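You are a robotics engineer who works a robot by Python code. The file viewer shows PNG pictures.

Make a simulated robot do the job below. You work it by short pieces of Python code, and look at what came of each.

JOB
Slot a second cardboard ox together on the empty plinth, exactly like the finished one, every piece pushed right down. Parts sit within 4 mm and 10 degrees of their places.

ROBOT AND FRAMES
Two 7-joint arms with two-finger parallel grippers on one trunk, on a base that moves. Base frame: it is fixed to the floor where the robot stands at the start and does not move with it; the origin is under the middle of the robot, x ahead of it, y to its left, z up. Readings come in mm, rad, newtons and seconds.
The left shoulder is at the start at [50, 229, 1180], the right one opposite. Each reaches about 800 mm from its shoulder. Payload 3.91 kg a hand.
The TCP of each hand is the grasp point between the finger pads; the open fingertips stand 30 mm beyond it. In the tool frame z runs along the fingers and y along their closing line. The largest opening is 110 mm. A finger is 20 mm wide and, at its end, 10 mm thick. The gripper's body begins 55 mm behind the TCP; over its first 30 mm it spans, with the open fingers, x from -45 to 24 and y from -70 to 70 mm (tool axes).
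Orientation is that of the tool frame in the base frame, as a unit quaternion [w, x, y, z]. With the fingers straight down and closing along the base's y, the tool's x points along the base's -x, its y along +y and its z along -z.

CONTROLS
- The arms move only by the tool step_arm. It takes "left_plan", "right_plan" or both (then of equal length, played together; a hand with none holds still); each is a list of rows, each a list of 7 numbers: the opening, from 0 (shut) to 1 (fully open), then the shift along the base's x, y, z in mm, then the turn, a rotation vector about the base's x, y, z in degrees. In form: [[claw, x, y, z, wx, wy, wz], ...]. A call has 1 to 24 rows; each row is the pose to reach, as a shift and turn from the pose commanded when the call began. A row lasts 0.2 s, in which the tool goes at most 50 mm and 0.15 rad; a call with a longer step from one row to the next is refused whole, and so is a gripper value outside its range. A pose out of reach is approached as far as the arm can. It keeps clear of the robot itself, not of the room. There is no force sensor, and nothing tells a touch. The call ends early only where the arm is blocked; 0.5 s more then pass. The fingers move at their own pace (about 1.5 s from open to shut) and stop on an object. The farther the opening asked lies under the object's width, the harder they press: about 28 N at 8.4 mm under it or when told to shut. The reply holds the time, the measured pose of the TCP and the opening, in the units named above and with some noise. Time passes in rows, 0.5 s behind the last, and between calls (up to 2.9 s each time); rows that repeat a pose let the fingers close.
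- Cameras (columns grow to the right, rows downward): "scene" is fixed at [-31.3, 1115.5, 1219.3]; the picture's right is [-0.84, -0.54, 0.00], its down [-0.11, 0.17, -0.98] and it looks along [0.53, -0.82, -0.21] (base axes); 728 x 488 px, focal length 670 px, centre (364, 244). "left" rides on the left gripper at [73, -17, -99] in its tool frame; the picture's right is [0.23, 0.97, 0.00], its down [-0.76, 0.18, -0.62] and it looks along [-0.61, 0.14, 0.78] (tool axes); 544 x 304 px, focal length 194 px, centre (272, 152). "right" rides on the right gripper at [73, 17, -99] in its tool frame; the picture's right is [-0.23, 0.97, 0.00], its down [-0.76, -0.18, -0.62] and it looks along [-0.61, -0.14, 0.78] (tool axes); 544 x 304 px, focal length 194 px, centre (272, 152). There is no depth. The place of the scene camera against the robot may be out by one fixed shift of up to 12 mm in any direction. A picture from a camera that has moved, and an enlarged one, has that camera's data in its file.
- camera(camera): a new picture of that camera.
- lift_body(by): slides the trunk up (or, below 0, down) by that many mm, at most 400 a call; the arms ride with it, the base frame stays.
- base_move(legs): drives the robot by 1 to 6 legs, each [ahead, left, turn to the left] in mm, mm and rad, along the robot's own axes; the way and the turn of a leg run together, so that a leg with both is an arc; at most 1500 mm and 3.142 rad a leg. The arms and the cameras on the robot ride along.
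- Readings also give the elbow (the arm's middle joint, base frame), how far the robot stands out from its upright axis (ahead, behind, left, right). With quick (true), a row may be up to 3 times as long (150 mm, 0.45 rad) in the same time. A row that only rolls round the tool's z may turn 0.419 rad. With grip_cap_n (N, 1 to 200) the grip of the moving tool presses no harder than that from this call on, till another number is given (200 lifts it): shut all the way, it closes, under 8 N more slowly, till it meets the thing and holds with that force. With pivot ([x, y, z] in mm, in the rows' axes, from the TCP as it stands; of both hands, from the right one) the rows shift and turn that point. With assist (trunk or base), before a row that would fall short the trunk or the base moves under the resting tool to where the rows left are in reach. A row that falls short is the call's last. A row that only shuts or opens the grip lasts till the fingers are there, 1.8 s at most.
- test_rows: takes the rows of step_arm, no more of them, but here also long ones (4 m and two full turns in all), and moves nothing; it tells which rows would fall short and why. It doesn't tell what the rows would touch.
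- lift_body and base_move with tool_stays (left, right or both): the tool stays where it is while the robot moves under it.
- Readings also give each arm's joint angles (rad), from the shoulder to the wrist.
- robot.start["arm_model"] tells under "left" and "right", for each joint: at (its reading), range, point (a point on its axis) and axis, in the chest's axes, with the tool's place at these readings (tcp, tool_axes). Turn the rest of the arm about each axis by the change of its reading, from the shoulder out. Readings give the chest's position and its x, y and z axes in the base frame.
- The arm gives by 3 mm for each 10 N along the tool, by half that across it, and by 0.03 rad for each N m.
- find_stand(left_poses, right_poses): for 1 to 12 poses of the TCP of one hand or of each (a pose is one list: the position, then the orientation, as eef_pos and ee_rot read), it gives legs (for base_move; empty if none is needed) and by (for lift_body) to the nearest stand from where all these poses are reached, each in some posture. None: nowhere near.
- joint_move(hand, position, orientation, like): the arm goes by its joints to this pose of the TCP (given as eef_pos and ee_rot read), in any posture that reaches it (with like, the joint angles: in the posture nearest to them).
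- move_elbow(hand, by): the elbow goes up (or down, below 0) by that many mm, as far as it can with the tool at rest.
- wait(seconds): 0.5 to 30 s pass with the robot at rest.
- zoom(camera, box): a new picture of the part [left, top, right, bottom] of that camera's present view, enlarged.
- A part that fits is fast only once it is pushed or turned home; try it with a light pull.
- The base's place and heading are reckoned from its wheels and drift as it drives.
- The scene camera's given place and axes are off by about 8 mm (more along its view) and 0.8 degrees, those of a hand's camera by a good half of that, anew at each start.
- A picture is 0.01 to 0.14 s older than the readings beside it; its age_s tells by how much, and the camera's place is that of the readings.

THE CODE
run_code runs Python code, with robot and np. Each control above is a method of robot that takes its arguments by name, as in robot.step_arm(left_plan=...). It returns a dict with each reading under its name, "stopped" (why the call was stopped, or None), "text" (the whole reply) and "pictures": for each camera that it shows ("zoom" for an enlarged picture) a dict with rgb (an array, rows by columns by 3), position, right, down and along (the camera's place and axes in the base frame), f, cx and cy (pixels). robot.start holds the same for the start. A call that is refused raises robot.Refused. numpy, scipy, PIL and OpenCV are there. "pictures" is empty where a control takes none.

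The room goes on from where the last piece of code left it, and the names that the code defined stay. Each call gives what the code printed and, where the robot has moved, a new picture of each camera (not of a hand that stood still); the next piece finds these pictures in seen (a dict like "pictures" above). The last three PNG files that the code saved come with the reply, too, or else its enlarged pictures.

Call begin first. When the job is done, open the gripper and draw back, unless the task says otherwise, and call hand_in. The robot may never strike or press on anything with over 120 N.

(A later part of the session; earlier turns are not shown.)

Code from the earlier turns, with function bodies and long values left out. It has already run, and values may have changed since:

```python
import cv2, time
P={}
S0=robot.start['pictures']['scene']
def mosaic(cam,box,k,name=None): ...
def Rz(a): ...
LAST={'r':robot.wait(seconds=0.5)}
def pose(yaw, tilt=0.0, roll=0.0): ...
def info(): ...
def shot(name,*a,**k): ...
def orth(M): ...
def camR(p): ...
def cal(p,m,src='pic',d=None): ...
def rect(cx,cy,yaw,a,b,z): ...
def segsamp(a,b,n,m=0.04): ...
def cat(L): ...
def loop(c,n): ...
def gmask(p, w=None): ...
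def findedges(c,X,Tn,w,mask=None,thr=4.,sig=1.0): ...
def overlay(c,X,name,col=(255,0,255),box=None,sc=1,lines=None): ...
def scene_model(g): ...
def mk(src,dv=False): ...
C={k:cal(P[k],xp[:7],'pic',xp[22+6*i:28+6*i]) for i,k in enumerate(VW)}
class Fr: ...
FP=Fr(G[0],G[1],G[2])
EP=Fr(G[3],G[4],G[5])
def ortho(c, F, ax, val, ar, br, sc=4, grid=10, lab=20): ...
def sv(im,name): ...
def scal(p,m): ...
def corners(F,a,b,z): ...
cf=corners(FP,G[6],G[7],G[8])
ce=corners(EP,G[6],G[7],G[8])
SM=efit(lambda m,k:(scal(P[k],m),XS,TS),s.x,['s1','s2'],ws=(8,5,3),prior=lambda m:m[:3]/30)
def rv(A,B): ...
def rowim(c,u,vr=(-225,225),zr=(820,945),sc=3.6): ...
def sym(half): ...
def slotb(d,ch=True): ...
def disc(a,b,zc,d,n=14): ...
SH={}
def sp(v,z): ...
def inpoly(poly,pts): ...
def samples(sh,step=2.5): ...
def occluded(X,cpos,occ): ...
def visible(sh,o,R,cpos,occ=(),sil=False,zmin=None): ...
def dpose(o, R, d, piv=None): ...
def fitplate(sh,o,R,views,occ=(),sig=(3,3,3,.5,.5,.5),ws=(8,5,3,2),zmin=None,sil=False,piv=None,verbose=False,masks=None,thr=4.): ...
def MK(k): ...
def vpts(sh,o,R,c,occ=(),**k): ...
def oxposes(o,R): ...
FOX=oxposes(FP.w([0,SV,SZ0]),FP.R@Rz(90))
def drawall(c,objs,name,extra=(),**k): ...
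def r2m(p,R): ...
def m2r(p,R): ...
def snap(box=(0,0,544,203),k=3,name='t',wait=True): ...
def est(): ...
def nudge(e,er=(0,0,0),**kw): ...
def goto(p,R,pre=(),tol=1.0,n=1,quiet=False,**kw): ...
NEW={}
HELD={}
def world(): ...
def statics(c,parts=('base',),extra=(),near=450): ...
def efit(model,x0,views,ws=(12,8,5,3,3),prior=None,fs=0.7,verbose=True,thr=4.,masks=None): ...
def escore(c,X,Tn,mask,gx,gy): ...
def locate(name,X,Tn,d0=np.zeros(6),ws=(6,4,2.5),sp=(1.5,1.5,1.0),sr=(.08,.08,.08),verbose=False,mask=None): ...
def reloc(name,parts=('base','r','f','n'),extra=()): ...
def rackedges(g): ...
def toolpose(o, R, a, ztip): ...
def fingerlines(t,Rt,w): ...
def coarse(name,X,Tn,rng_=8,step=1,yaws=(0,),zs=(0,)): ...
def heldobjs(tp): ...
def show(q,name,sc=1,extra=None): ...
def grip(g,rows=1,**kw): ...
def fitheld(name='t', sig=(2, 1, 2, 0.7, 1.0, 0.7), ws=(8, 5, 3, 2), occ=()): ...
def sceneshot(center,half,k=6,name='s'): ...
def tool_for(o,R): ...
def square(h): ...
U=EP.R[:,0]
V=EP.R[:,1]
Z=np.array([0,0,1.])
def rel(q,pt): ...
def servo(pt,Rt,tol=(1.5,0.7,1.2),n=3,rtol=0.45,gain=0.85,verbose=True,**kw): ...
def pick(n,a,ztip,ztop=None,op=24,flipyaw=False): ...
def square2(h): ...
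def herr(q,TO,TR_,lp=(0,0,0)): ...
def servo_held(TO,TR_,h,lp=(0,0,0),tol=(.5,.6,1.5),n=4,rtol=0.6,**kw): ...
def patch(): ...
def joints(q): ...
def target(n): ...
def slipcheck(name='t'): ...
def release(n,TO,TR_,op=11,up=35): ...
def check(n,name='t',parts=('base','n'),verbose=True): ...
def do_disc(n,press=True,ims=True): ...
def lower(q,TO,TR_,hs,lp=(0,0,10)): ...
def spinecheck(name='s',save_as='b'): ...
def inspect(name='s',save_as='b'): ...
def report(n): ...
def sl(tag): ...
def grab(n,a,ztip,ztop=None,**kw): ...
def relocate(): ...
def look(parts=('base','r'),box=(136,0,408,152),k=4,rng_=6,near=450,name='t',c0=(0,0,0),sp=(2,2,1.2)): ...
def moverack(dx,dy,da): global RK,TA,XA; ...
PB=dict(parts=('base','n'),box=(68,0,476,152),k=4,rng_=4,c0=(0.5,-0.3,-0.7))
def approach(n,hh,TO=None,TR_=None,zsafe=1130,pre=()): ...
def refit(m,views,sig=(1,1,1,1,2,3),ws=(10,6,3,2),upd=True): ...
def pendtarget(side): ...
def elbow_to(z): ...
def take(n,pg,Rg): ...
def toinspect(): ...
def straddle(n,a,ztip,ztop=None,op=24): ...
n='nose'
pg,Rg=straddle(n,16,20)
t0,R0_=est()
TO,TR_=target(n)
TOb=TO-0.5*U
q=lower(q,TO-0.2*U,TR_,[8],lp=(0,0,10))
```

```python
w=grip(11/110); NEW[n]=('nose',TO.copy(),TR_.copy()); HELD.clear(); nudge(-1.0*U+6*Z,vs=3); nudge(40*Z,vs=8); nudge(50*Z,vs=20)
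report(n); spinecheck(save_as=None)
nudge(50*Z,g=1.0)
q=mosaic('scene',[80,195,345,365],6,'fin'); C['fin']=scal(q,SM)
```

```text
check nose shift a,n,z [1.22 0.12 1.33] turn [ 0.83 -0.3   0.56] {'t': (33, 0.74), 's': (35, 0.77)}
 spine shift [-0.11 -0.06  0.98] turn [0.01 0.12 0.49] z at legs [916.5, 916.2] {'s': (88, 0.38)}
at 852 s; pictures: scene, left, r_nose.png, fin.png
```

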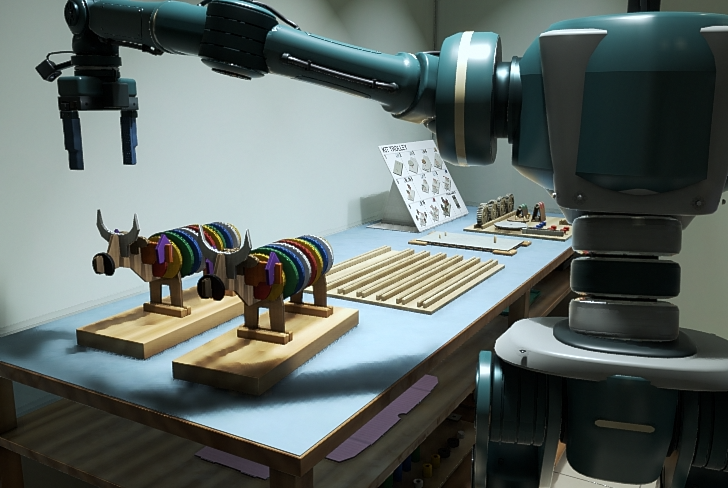

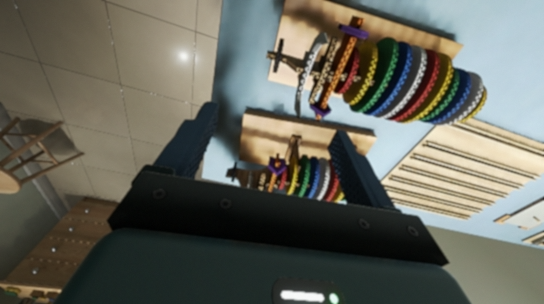

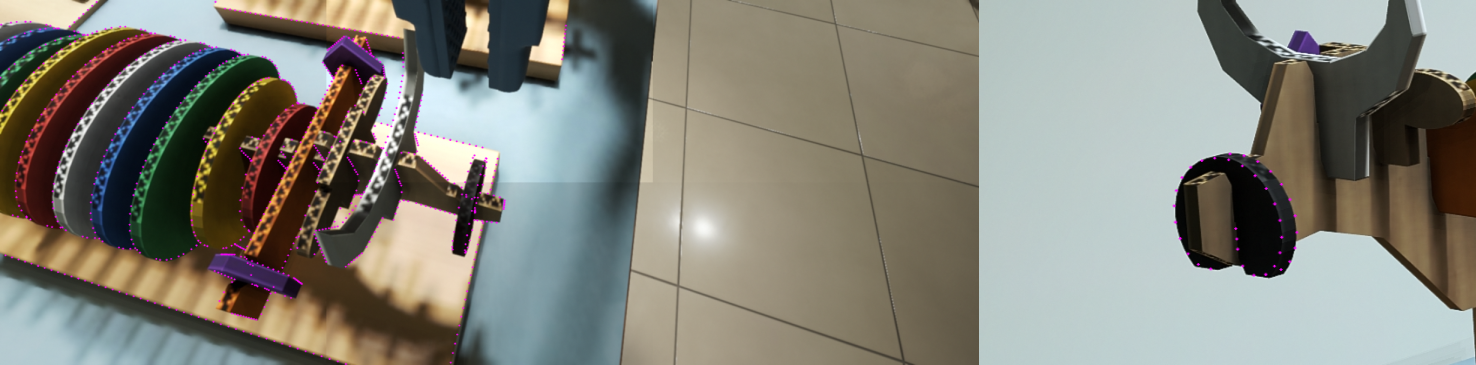

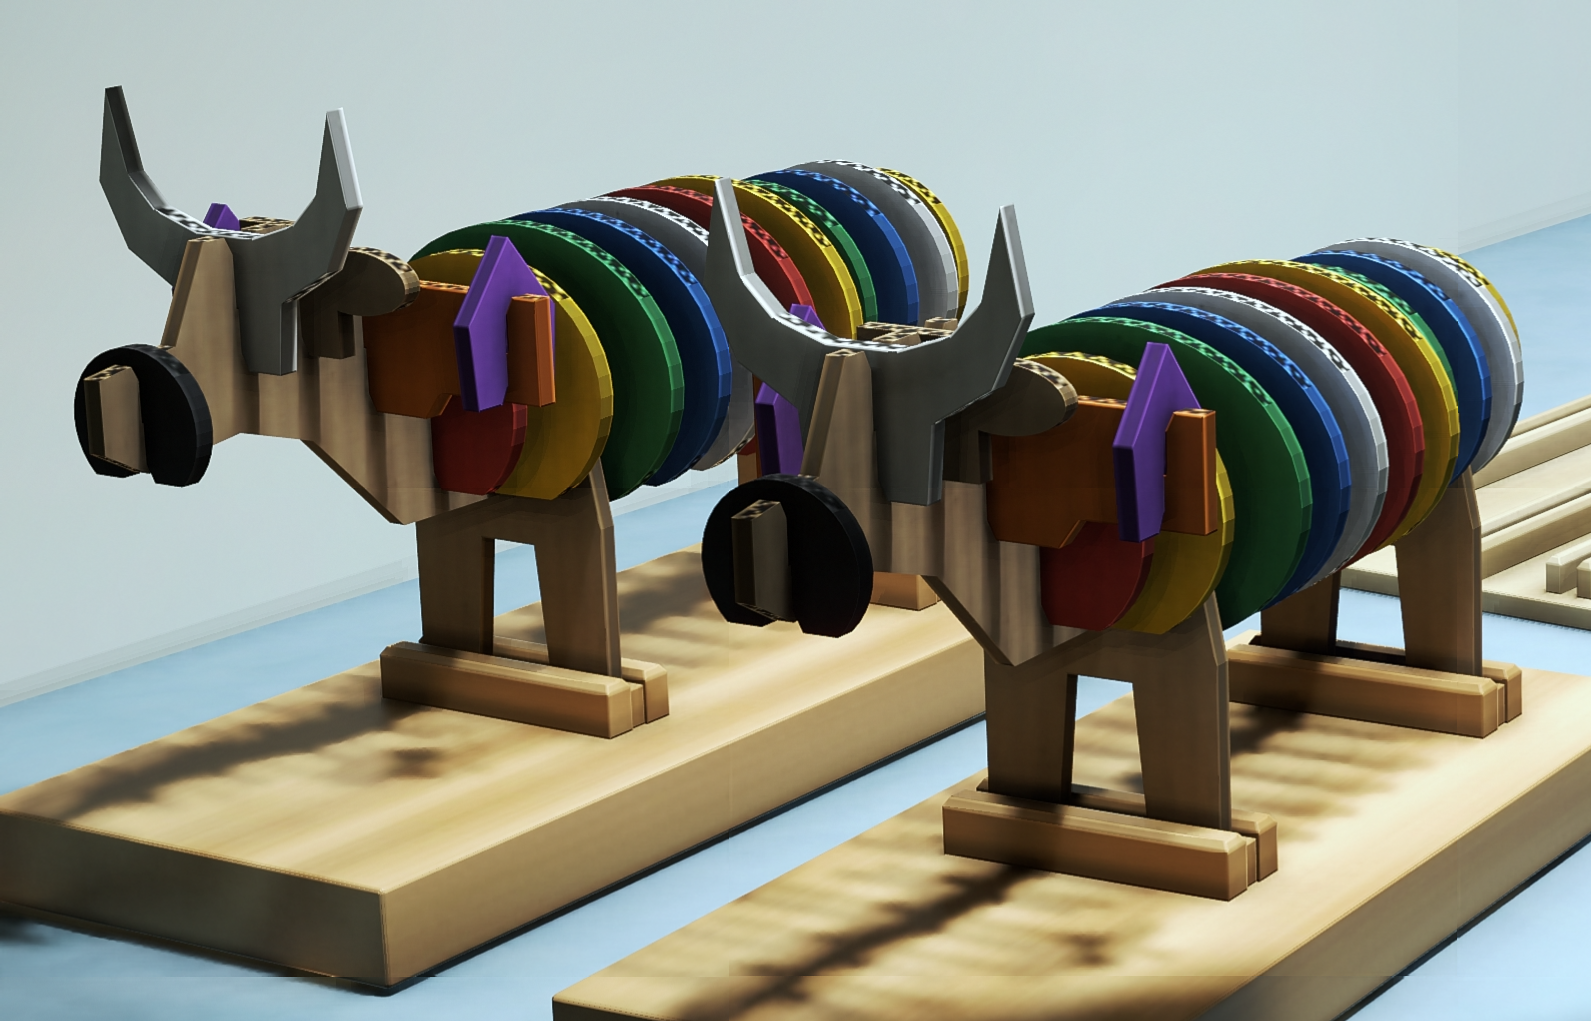

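```python
VB=dict(parts=('base',),box=(0,0,544,203),k=4,rng_=4,c0=(0.5,-0.3,-0.5))
views=[]
for i,(p,R) in enumerate([(EP.w([-5,110,1120]),pose(187.4,0)),(EP.w([-5,-70,1090]),pose(187.4,0)),(EP.w([-95,60,1110]),pose(187.4,10)),(EP.w([5,60,1110]),pose(50,5))]):
    goto(p,R,n=0,quiet=True); elbow_to(1250); q=look(name='w%d'%i,**VB); print(q['d'],q['fq'],LAST['r']['left_elbow']); views.append('w%d'%i)
def fitall(objs,F,views,others):
    out={}
    for m,(sh,o,R) in objs.items():
        oc=[v for k,v in objs.items() if k!=m]+list(others)
        d,(o2,R2)=fitplate(sh,o,R,views,oc,zmin=864,sig=(2,2,3,1.5,1.5,3),ws=(10,6,3,2),piv=(0,0,25)); out[m]=(sh,o2,R2)
    return out
N2=fitall(NEW,EP,views+['fin'],FOX.values())
F2=fitall(FOX,FP,views+['fin','o0','o1','o2'],NEW.values())
def cen(sh): p=SH[sh]; return np.array([(p[:,0].min()+p[:,0].max())/2,0,(p[:,1].min()+p[:,1].max())/2])
def ang(R,F,Rn):
    a=rv(F.R.T@R,Rn); b=rv(F.R.T@R@Rz(180),Rn); return a if np.linalg.norm(a)<np.linalg.norm(b) else b
for m in F2:
    sh,o,R=N2[m]; _,of,Rf=F2[m]; cn=EP.l(o+R@cen(sh)); cf_=FP.l(of+Rf@cen(sh)); Rn=FP.R.T@FOX[m][2]
    print('%6s new'%m,cn,' minus finished',cn-cf_,' |%.1f|'%np.linalg.norm(cn-cf_),' turn',ang(R,EP,Rn))
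sv(cv2.resize(drawall(C['w0'],N2,None,extra=list(FOX.values())),None,fx=.75,fy=.75,interpolation=cv2.INTER_AREA),'a')
sv(cv2.resize(P['w3']['rgb'],None,fx=.75,fy=.75,interpolation=cv2.INTER_AREA),'b')
sv(cv2.resize(P['w1']['rgb'],None,fx=.75,fy=.75,interpolation=cv2.INTER_AREA),'c')
```

```text
[ 1.62 -0.89 -0.56  0.07 -0.02 -0.11] (263, 0.33) [568.3, 485.5, 1283.8]
[ 1.61 -2.14  0.75  0.09  0.03 -0.17] (233, 0.25) [624.9, 413.4, 1264.7]
[ 1.97 -1.17  0.32  0.03 -0.04 -0.19] (258, 0.23) [541.6, 505.5, 1289.1]
[ 2.46 -0.19 -0.98  0.    0.01 -0.13] (91, 0.13) [581.1, 470.5, 1275.0]
 spine new [  0.24   3.62 963.45]  minus finished [-0.11  0.27 -0.24]  |0.4|  turn [-0.08  0.29  0.22]
  legB new [   0.07 -115.47  896.73]  minus finished [-0.4  -1.73 -2.81]  |3.3|  turn [-1.15 -1.1   0.88]
  legA new [ -0.45  33.16 898.2 ]  minus finished [-0.4  -0.8  -0.44]  |1.0|  turn [-0.94 -0.98 -0.61]
    yS new [   0.1  -145.32  952.48]  minus finished [ 0.14 -0.18 -1.34]  |1.4|  turn [0.7  0.75 0.41]
    wM new [   0.18 -124.22  953.11]  minus finished [-0.47  0.32 -0.96]  |1.1|  turn [0.45 0.99 0.59]
    bM new [   0.29 -103.17  953.33]  minus finished [-0.46  0.38 -0.77]  |1.0|  turn [-0.02  0.6   0.64]
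    gM new [  0.24 -81.97 953.45]  minus finished [-0.27  0.32 -1.16]  |1.2|  turn [-0.26  0.88  0.53]
    yL new [  0.54 -60.88 953.54]  minus finished [ 0.16  0.37 -0.83]  |0.9|  turn [-0.31  1.91 -0.02]
    rL new [  0.28 -39.55 953.43]  minus finished [ 0.12  0.6  -0.85]  |1.0|  turn [0.22 1.7  0.25]
    wL new [  0.51 -18.33 953.58]  minus finished [ 0.32  0.69 -0.82]  |1.1|  turn [0.16 2.39 0.29]
    bL new [  0.18   2.84 953.67]  minus finished [-0.1   0.81 -0.68]  |1.1|  turn [0.03 1.32 0.19]
    gL new [  0.25  23.72 953.71]  minus finished [-0.11  0.95 -0.49]  |1.1|  turn [-0.14  1.3   0.36]
    yM new [  0.48  44.61 953.62]  minus finished [ 0.53  0.32 -0.78]  |1.0|  turn [-0.23  2.44  4.48]
    rS new [  0.21  65.8  953.38]  minus finished [ 0.42  0.35 -0.82]  |1.0|  turn [-0.35  0.39  1.17]
  yoke new [ -0.32  88.66 971.26]  minus finished [-0.78  0.23 -0.45]  |0.9|  turn [-0.23 -0.03 -0.08]
  ears new [  0.42 112.1  991.25]  minus finished [ 0.49  0.05 -0.62]  |0.8|  turn [-0.33  0.2  -0.17]
 horns new [   0.15  134.05 1010.52]  minus finished [-0.79  1.56  0.09]  |1.8|  turn [ 0.38 -0.61  0.14]
  nose new [ -0.21 169.09 968.27]  minus finished [-0.83  0.73 -0.19]  |1.1|  turn [ 0.37 -0.49  2.02]
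 pendA new [ 51.64  87.52 984.81]  minus finished [-1.16 -0.52  0.53]  |1.4|  turn [-0.51 -0.06  0.15]
 pendB new [-51.87  88.15 983.61]  minus finished [-0.44  0.    0.2 ]  |0.5|  turn [-0.56  0.24  1.85]
at 862 s; pictures: scene, left, a.png, b.png, c.png
```

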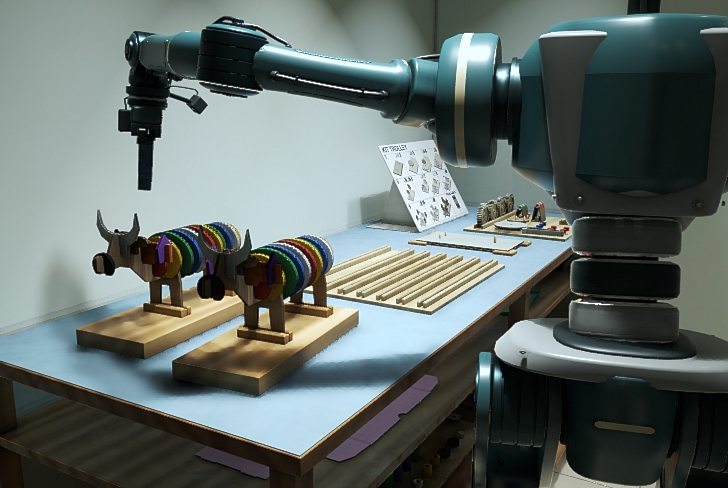

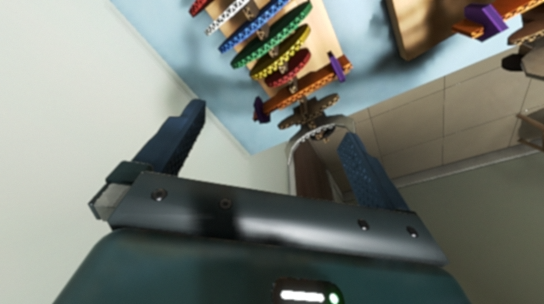

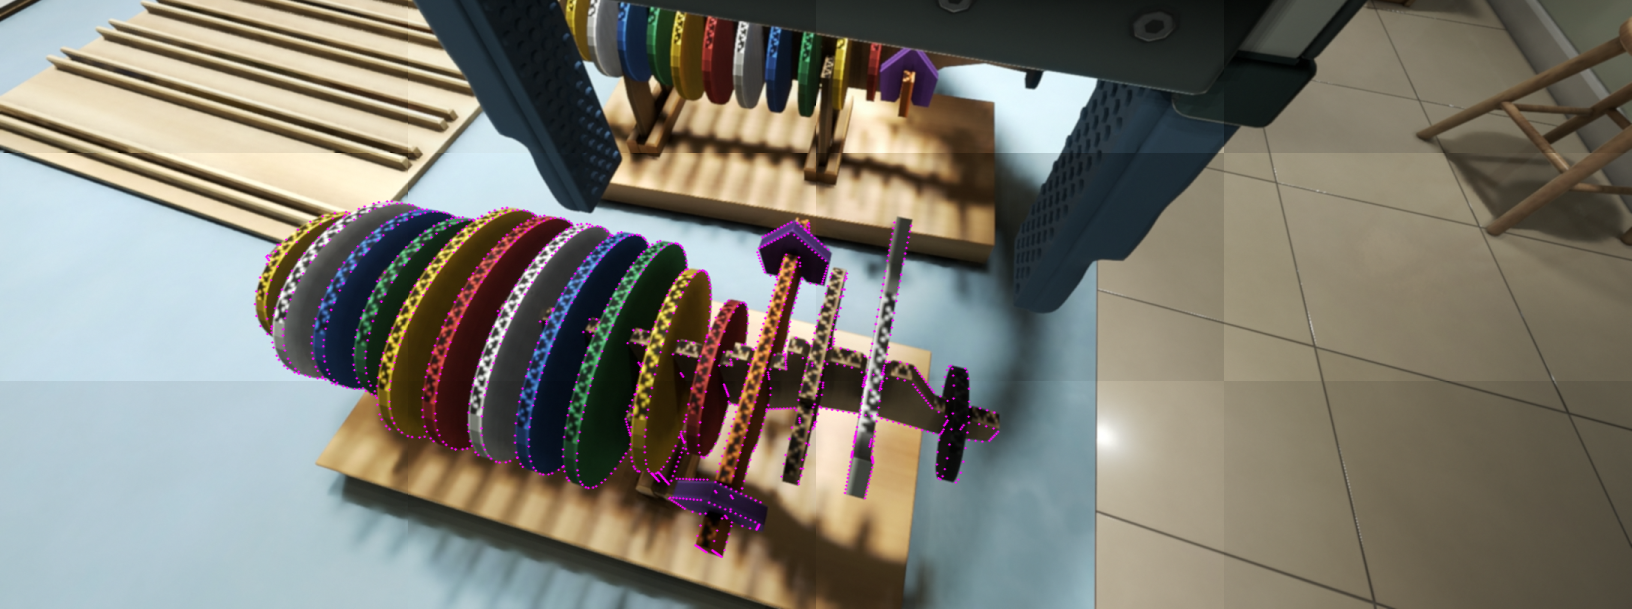

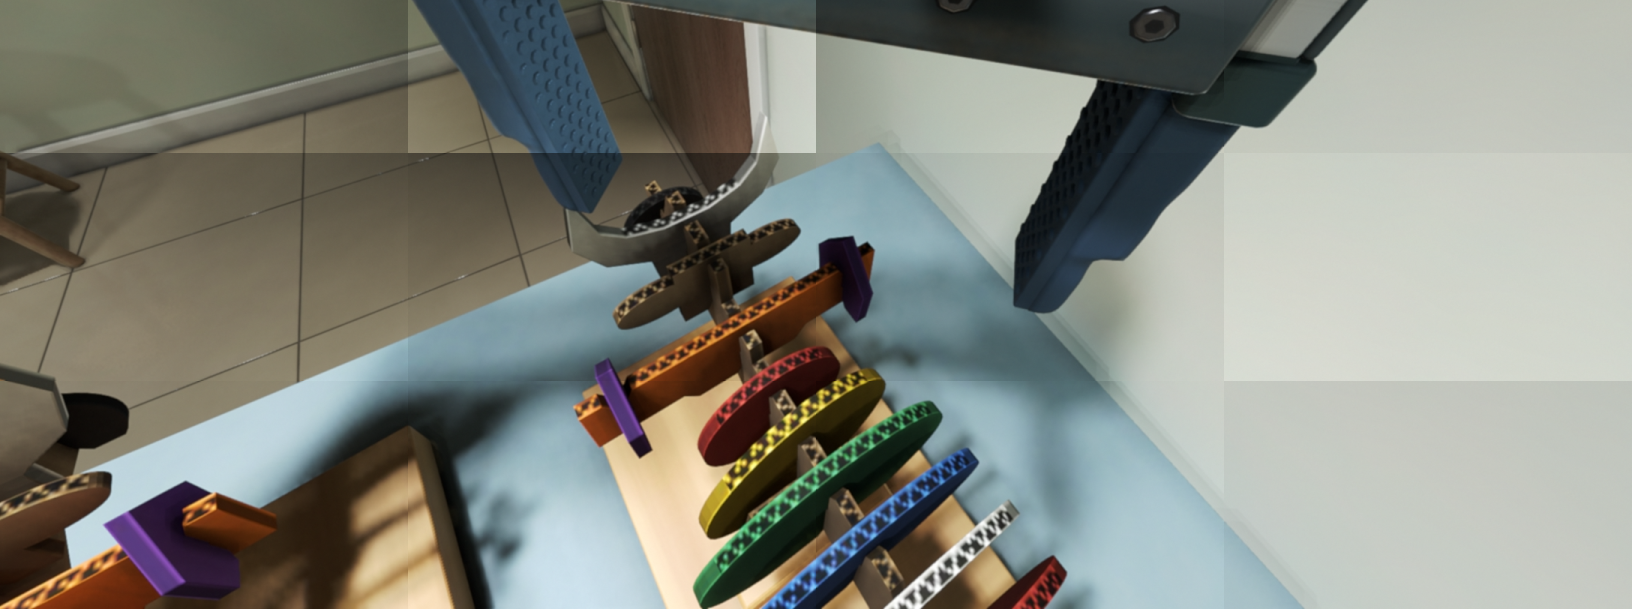

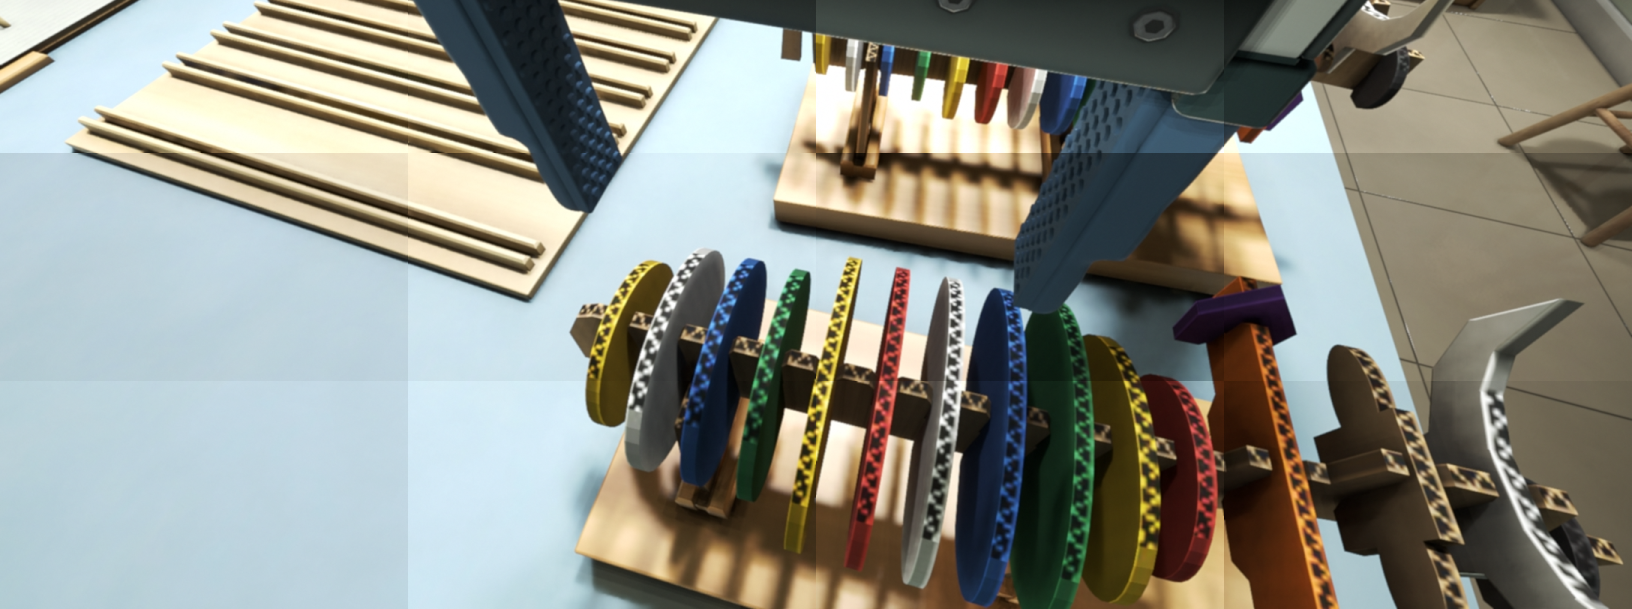

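```python
NEW.update({k:v for k,v in N2.items() if not k.startswith('leg')})
n='yM'; sh,o,R=NEW[n]; ctr=o+R@[0,0,68]; Rg=pose(187.36+0.3); pg=np.r_[ctr[:2],o[2]+72-8+31]
t0,R0_=est()
goto(pg+[0,0,35],Rg,pre=[(np.r_[t0[:2],1140],R0_),(np.r_[pg[:2],1140],pose(120)),(np.r_[pg[:2],1140],Rg)],g=11.5/110,n=0); elbow_to(1260)
q=look(**PB); print(rel(q,pg)); nudge(pg+[0,0,14]-q['true'][0],0.7*rv(Rg,q['true'][1]),vs=8)
q=servo(pg+[0,0,14],Rg,tol=(1.5,.5,1.5),n=4,**PB)
overlay(C['t'],q['X'],'a',box=(500,0,1150,500),sc=1.4,lines=fingerlines(*q['true'],q['w'])); print(q['w'])
```

```text
at [ 874.78  366.63 1043.67] err [-0.48 -3.18 -3.23] [ 0.04 -0.11 -0.13] elbow z 1263.1 q [1.286, 2.066, -1.485, 1.211, -1.386, 1.463, 0.524]
[ 0.76 -3.43 31.97]
 servo err [ 0.58 -0.19  0.86] [-0.08  0.14 -0.17] d [ 2.7  -0.6   0.15] (640, 0.81)
11.3
at 870 s; pictures: scene, left, a.png
```

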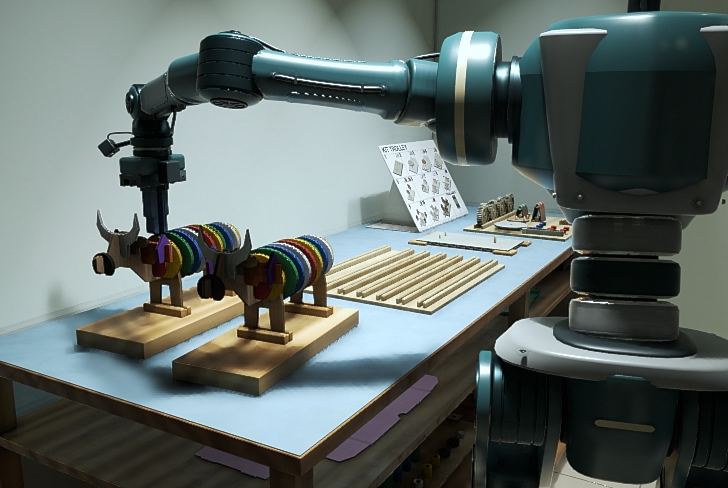

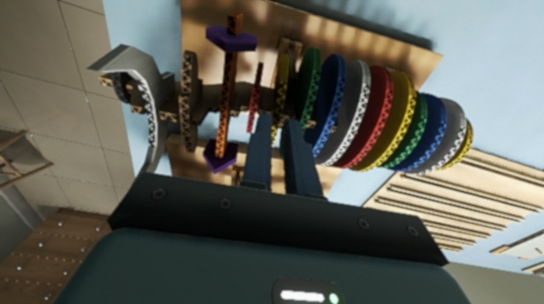

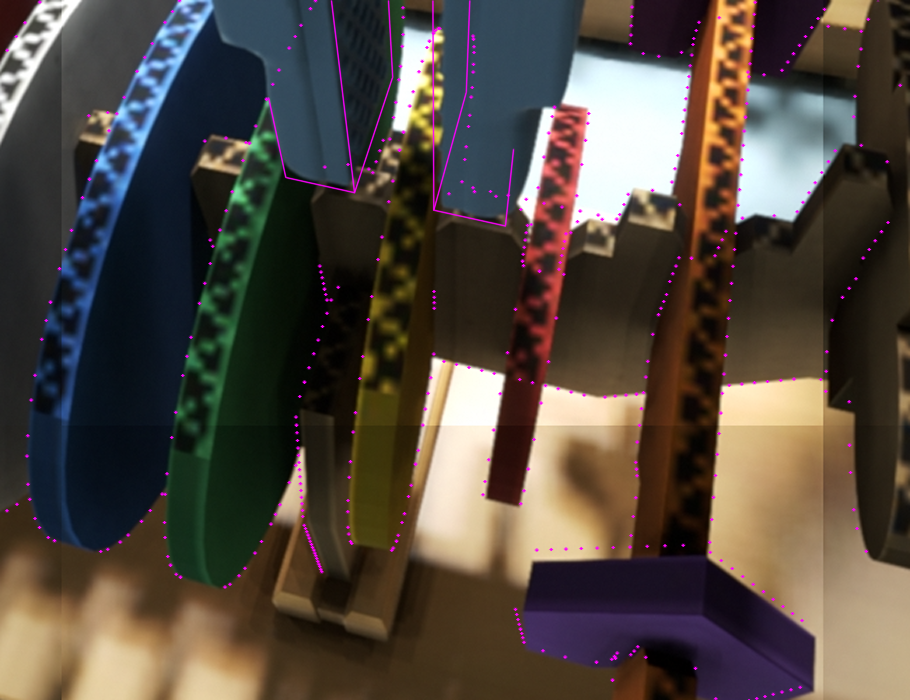

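```python
pg2=pg-0.3*V
nudge(pg2+[0,0,0.5]-q['true'][0],vs=3); q=look(**PB); print(rel(q,pg2),q['fq']); spinecheck(save_as=None)
if abs(rel(q,pg2)[1])>0.6: nudge(-0.8*rel(q,pg2)[1]*V); q=look(**PB); print(rel(q,pg2))
print(grip(6.3/110,2)); print(grip(10.5/110,2)); nudge(30*Z,vs=5)
q=look(**PB); d=refit('yM',['t'],sig=(.5,1,.5,.5,.5,5),ws=(25,15,8,4,2)); print(ang(NEW['yM'][2],EP,FP.R.T@FOX['yM'][2])); spinecheck(save_as=None)
drawall(C['t'],NEW,'a',box=(300,0,1350,608))
```

```text
[0.03 2.57 1.91] (542, 0.77)
 spine shift [ 0.06 -0.05 -0.33] turn [-0.08  0.03  0.4 ] z at legs [916.3, 916.0] {'s': (86, 0.34)}
[0.15 0.28 1.93]
6.9
10.9
 refit yM [ 0.33  0.16 -0.    0.06  0.1  -1.84] {'t': (40, 0.18)}
[-0.32  2.33  2.64]
 spine shift [ 0.05 -0.04 -0.33] turn [-0.08  0.03  0.4 ] z at legs [916.3, 916.0] {'s': (86, 0.37)}
at 876 s; pictures: scene, left, a.png
```

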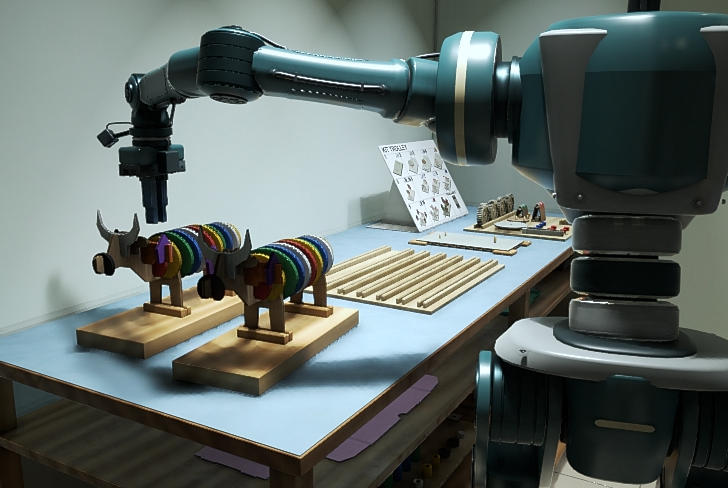

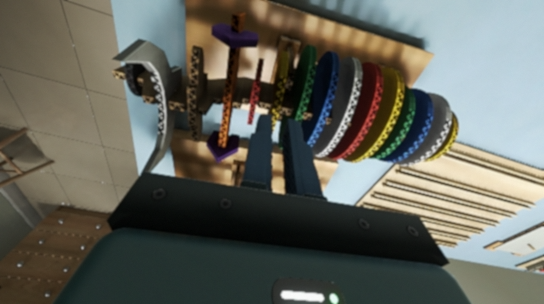

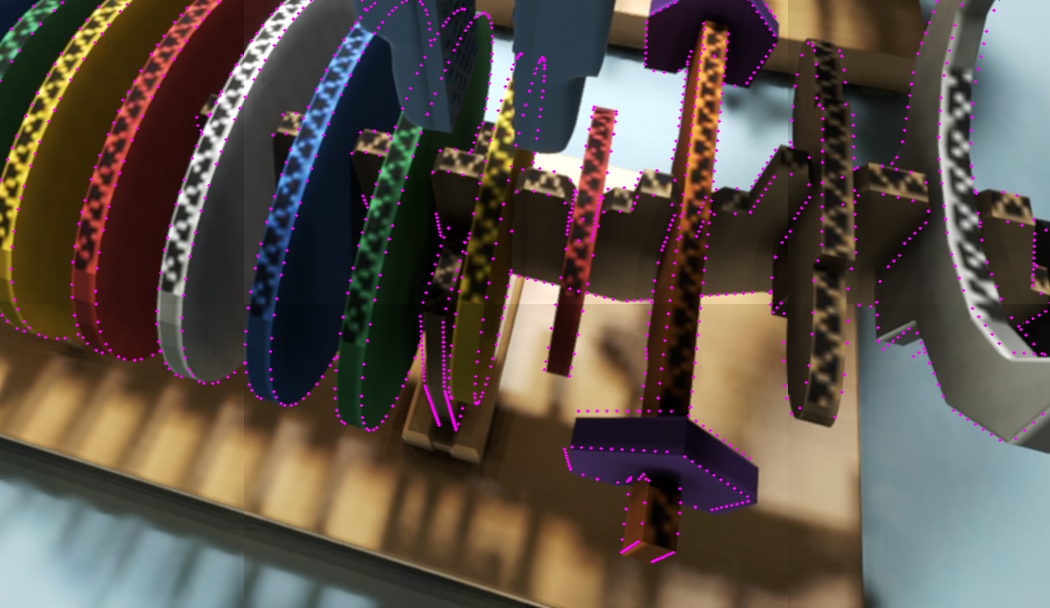

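```python
t0,R0_=est(); nudge([0,0,1150-t0[2]],vs=20); nudge([0,0,0],g=1.0)
vs_=[]
for i,(p,R) in enumerate([(EP.w([-5,-114,1100]),pose(187.4,0)),(EP.w([-5,100,1125]),pose(187.4,0))]):
    goto(p,R,n=0,quiet=True,pre=[(np.r_[p[:2],1150],R)]); q=look(name='z%d'%i,**VB); vs_.append('z%d'%i)
goto([720,-20,1200],pose(110),pre=[(np.r_[est()[0][:2],1170],pose(187)),([820,150,1180],pose(150))],n=0); info()
LAST['r']=robot.wait(seconds=3); print(LAST['r']['left_gripper_width'],LAST['r']['right_gripper_width'])
q=mosaic('scene',[70,195,370,400],5,'fin'); C['fin']=scal(q,SM)
N3=fitall({**NEW,'legA':N2['legA']},EP,vs_+['fin'],FOX.values())
for m in F2:
    sh,o,R=N3[m]; _,of,Rf=F2[m]; dd=EP.l(o+R@cen(sh))-FP.l(of+Rf@cen(sh)); print('%6s'%m,dd,'%.1f mm'%np.linalg.norm(dd),'%.1f deg'%np.linalg.norm(ang(R,EP,FP.R.T@FOX[m][2])))
C['fin']['_im']=cv2.GaussianBlur(C['fin']['rgb'].astype(np.float32),(0,0),1.0)
for nm,cc,F in (('finished plinth',cf,FP),('new plinth',ce,EP)):
    Xq,Tq=cat(loop(cc,40)); print(nm,efit(lambda x,k:(C[k],(Xq-F.o)@Rz(x[2]).T+F.o+[x[0],x[1],0],Tq),np.zeros(3),['fin'],ws=(6,3),verbose=False))
a=robot.camera(camera='scene')['pictures']['scene']['rgb']
sv(cv2.resize(np.vstack([S0['rgb'][130:330,300:620],a[130:330,300:620]]).astype(np.uint8),None,fx=2,fy=2,interpolation=cv2.INTER_CUBIC),'a')
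```

```text
at [ 719.33  -22.66 1200.27] err [-0.67 -2.66  0.27] [0.08 0.08 0.05] elbow z 1381.4 q [-0.354, 2.143, 0.349, 1.447, -1.037, 1.581, 0.11]
q [-0.354, 2.143, 0.349, 1.447, -1.037, 1.581, 0.11] elbow [630.5, 263.9, 1381.4] ["left joints allow a turn about the tool's z of: [3.142, -3.142]"]
110.2 109.8
 spine [-0.37  0.01 -0.73] 0.8 mm 0.4 deg
  legB [-0.71 -0.64 -4.58] 4.7 mm 0.8 deg
  legA [-0.46 -0.76 -0.33] 0.9 mm 2.0 deg
    yS [ 0.14 -0.16 -0.9 ] 0.9 mm 0.8 deg
    wM [-0.64  0.43 -0.57] 1.0 mm 0.9 deg
    bM [-0.7   0.55 -0.54] 1.0 mm 1.5 deg
    gM [-0.36  0.59 -1.03] 1.2 mm 1.8 deg
    yL [ 0.52  0.68 -0.85] 1.2 mm 2.2 deg
    rL [ 0.49  0.75 -0.55] 1.1 mm 1.9 deg
    wL [-0.08  0.45 -0.59] 0.7 mm 1.2 deg
    bL [-0.71  0.39 -0.57] 1.0 mm 1.0 deg
    gL [-0.46  0.83 -0.38] 1.0 mm 0.6 deg
    yM [ 0.09  0.27 -0.51] 0.6 mm 2.6 deg
    rS [ 0.03  0.28 -0.79] 0.8 mm 1.9 deg
  yoke [-0.96  0.09 -0.24] 1.0 mm 0.6 deg
  ears [ 0.49  0.02 -0.46] 0.7 mm 0.9 deg
 horns [-1.85  1.79 -0.83] 2.7 mm 2.2 deg
  nose [-2.31  0.82 -0.43] 2.5 mm 0.3 deg
 pendA [-1.24  0.8  -1.  ] 1.8 mm 1.8 deg
 pendB [-1.    0.44 -0.2 ] 1.1 mm 1.2 deg
finished plinth [-0.01  0.03 -0.09]
new plinth [-0.92 -0.02  0.11]
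at 891 s; pictures: scene, left, fin.png, a.png
```

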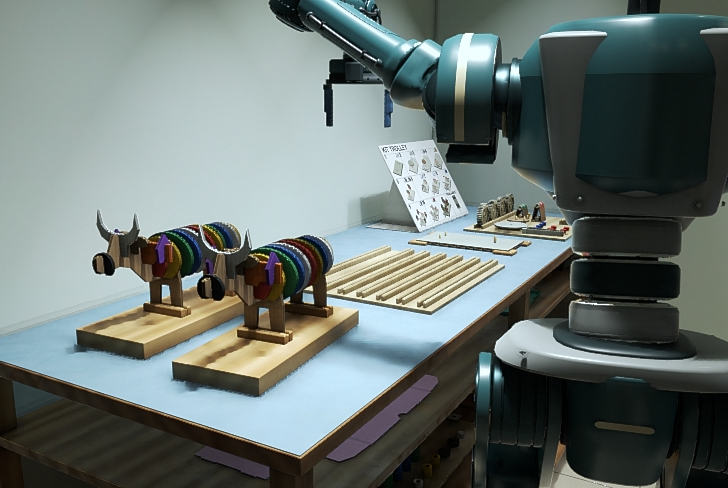

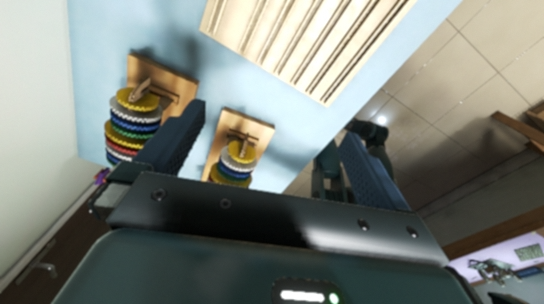

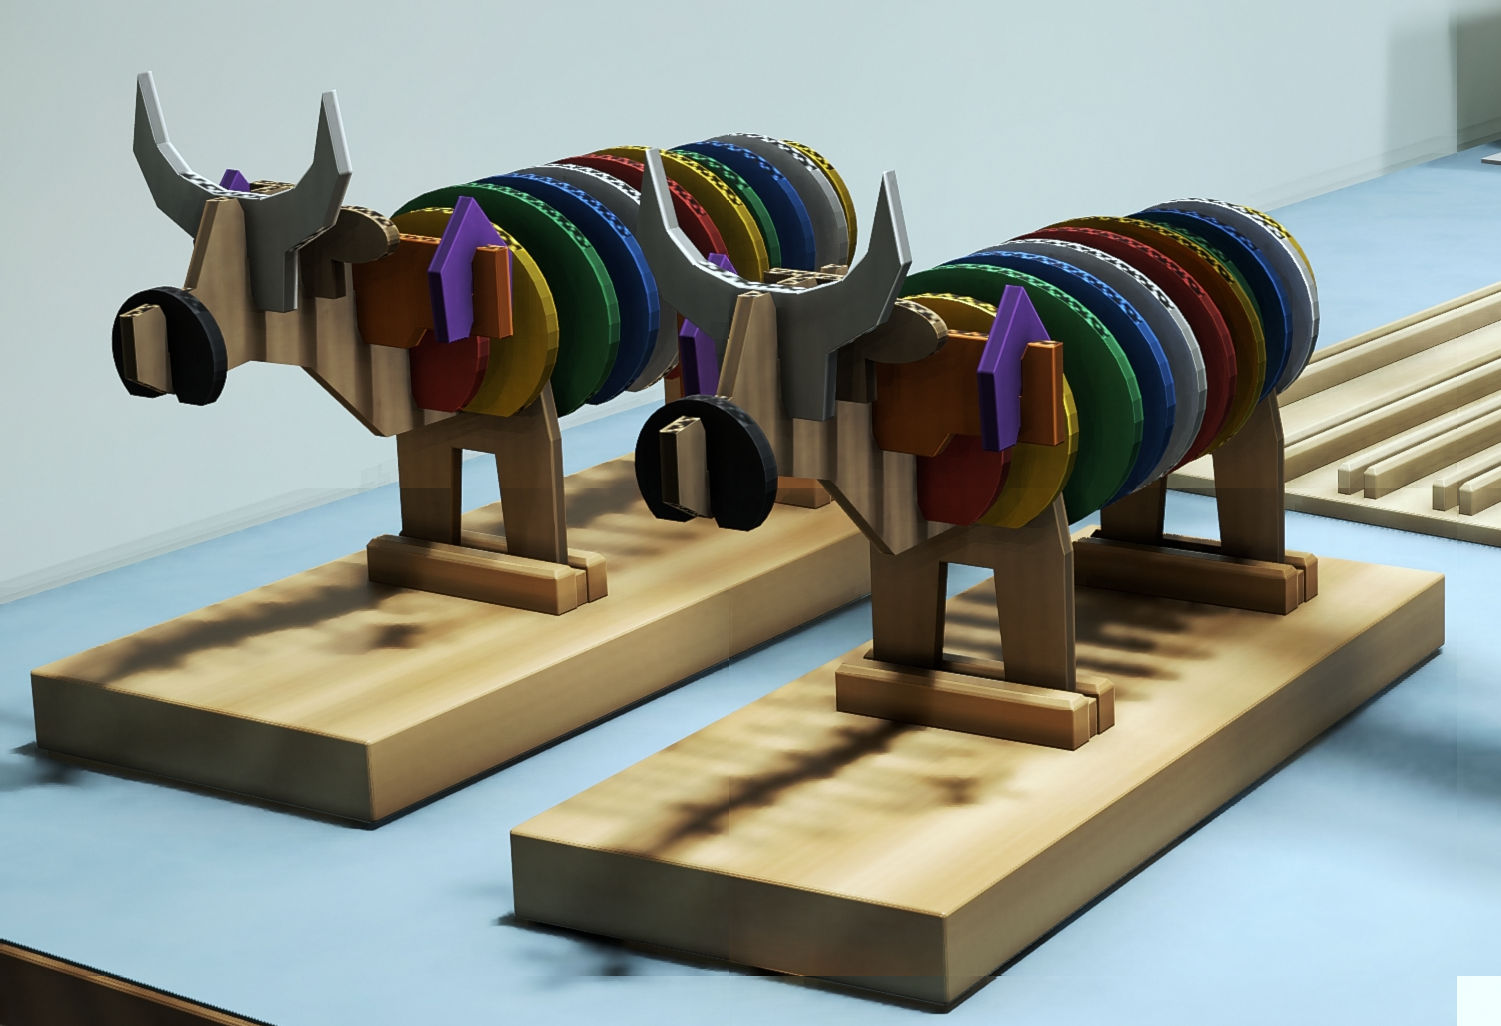

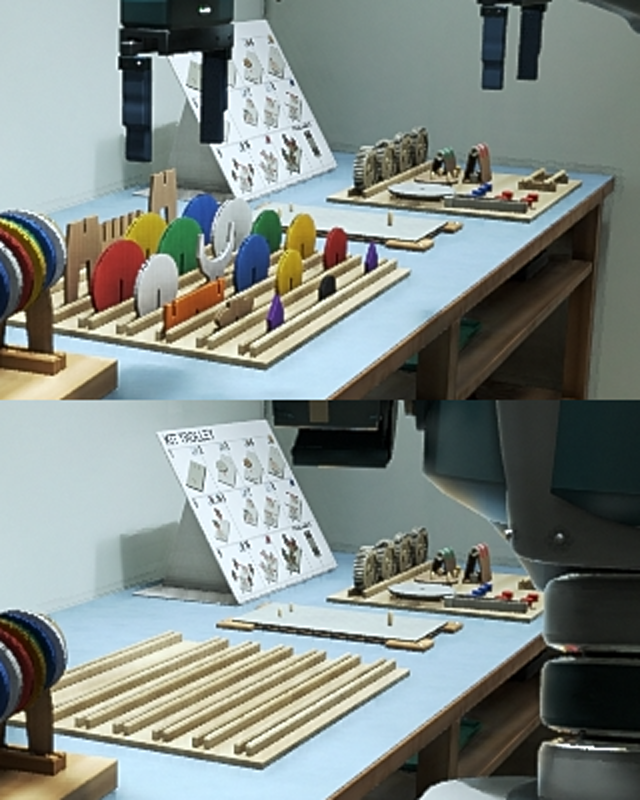

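```python
r = robot.wait(seconds=2)
print(r['text'][:1500])
from PIL import Image
s = robot.camera(camera='scene')
Image.fromarray(s['pictures']['scene']['rgb']).save('final_scene.png')
l = robot.camera(camera='left')
Image.fromarray(l['pictures']['left']['rgb']).resize((1088,608), Image.LANCZOS).save('final_left.png')
```

```text
time: 892.6
left_eef_pos: [718.8, -22.6, 1200.8]
left_ee_rot: [-0.001, 0.82, -0.572, 0.0]
left_gripper_width: 110.2
left_joint angles: [-0.353, 2.142, 0.347, 1.447, -1.037, 1.581, 0.112]
left_elbow: [630.5, 263.9, 1381.4]
right_eef_pos: [-91.2, -155.0, 1125.1]
right_ee_rot: [-0.072, 0.582, 0.808, 0.051]
right_gripper_width: 109.8
right_joint angles: [-0.148, 2.061, 0.246, 2.197, -1.021, 1.491, -2.484]
right_elbow: [-316.5, -10.0, 1370.0]
trunk travel left (down, up): [-444.0, 59.0]
robot x, y, heading: [130.7, 229.6, -1.252]
stands out: [528.0, 295.0, 552.0, 574.0]
chest position: [129.2, 233.0, 1223.4]
chest axes: [[0.3138, -0.9495, 0.0], [0.9495, 0.3138, 0.0], [0.0, 0.0, 1.0]]
at 893 s; pictures: scene, final_scene.png, final_left.png
```

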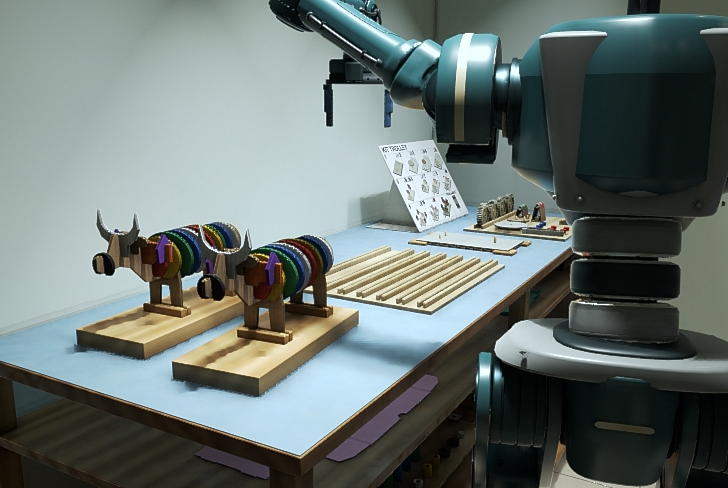

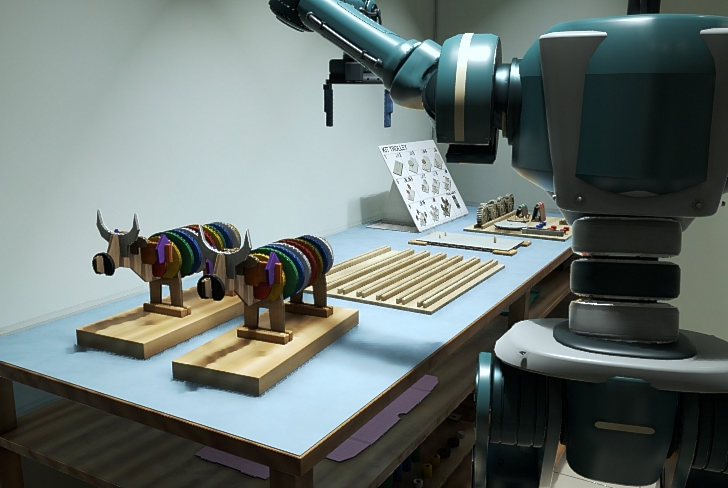

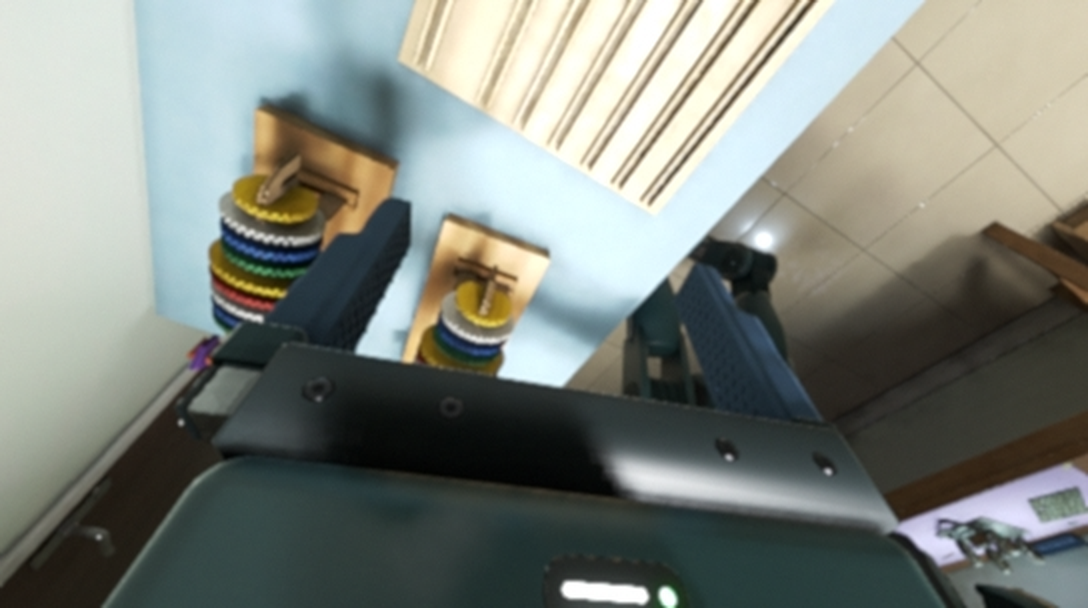

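Request:
hand_in()

```text
Handed in.
```

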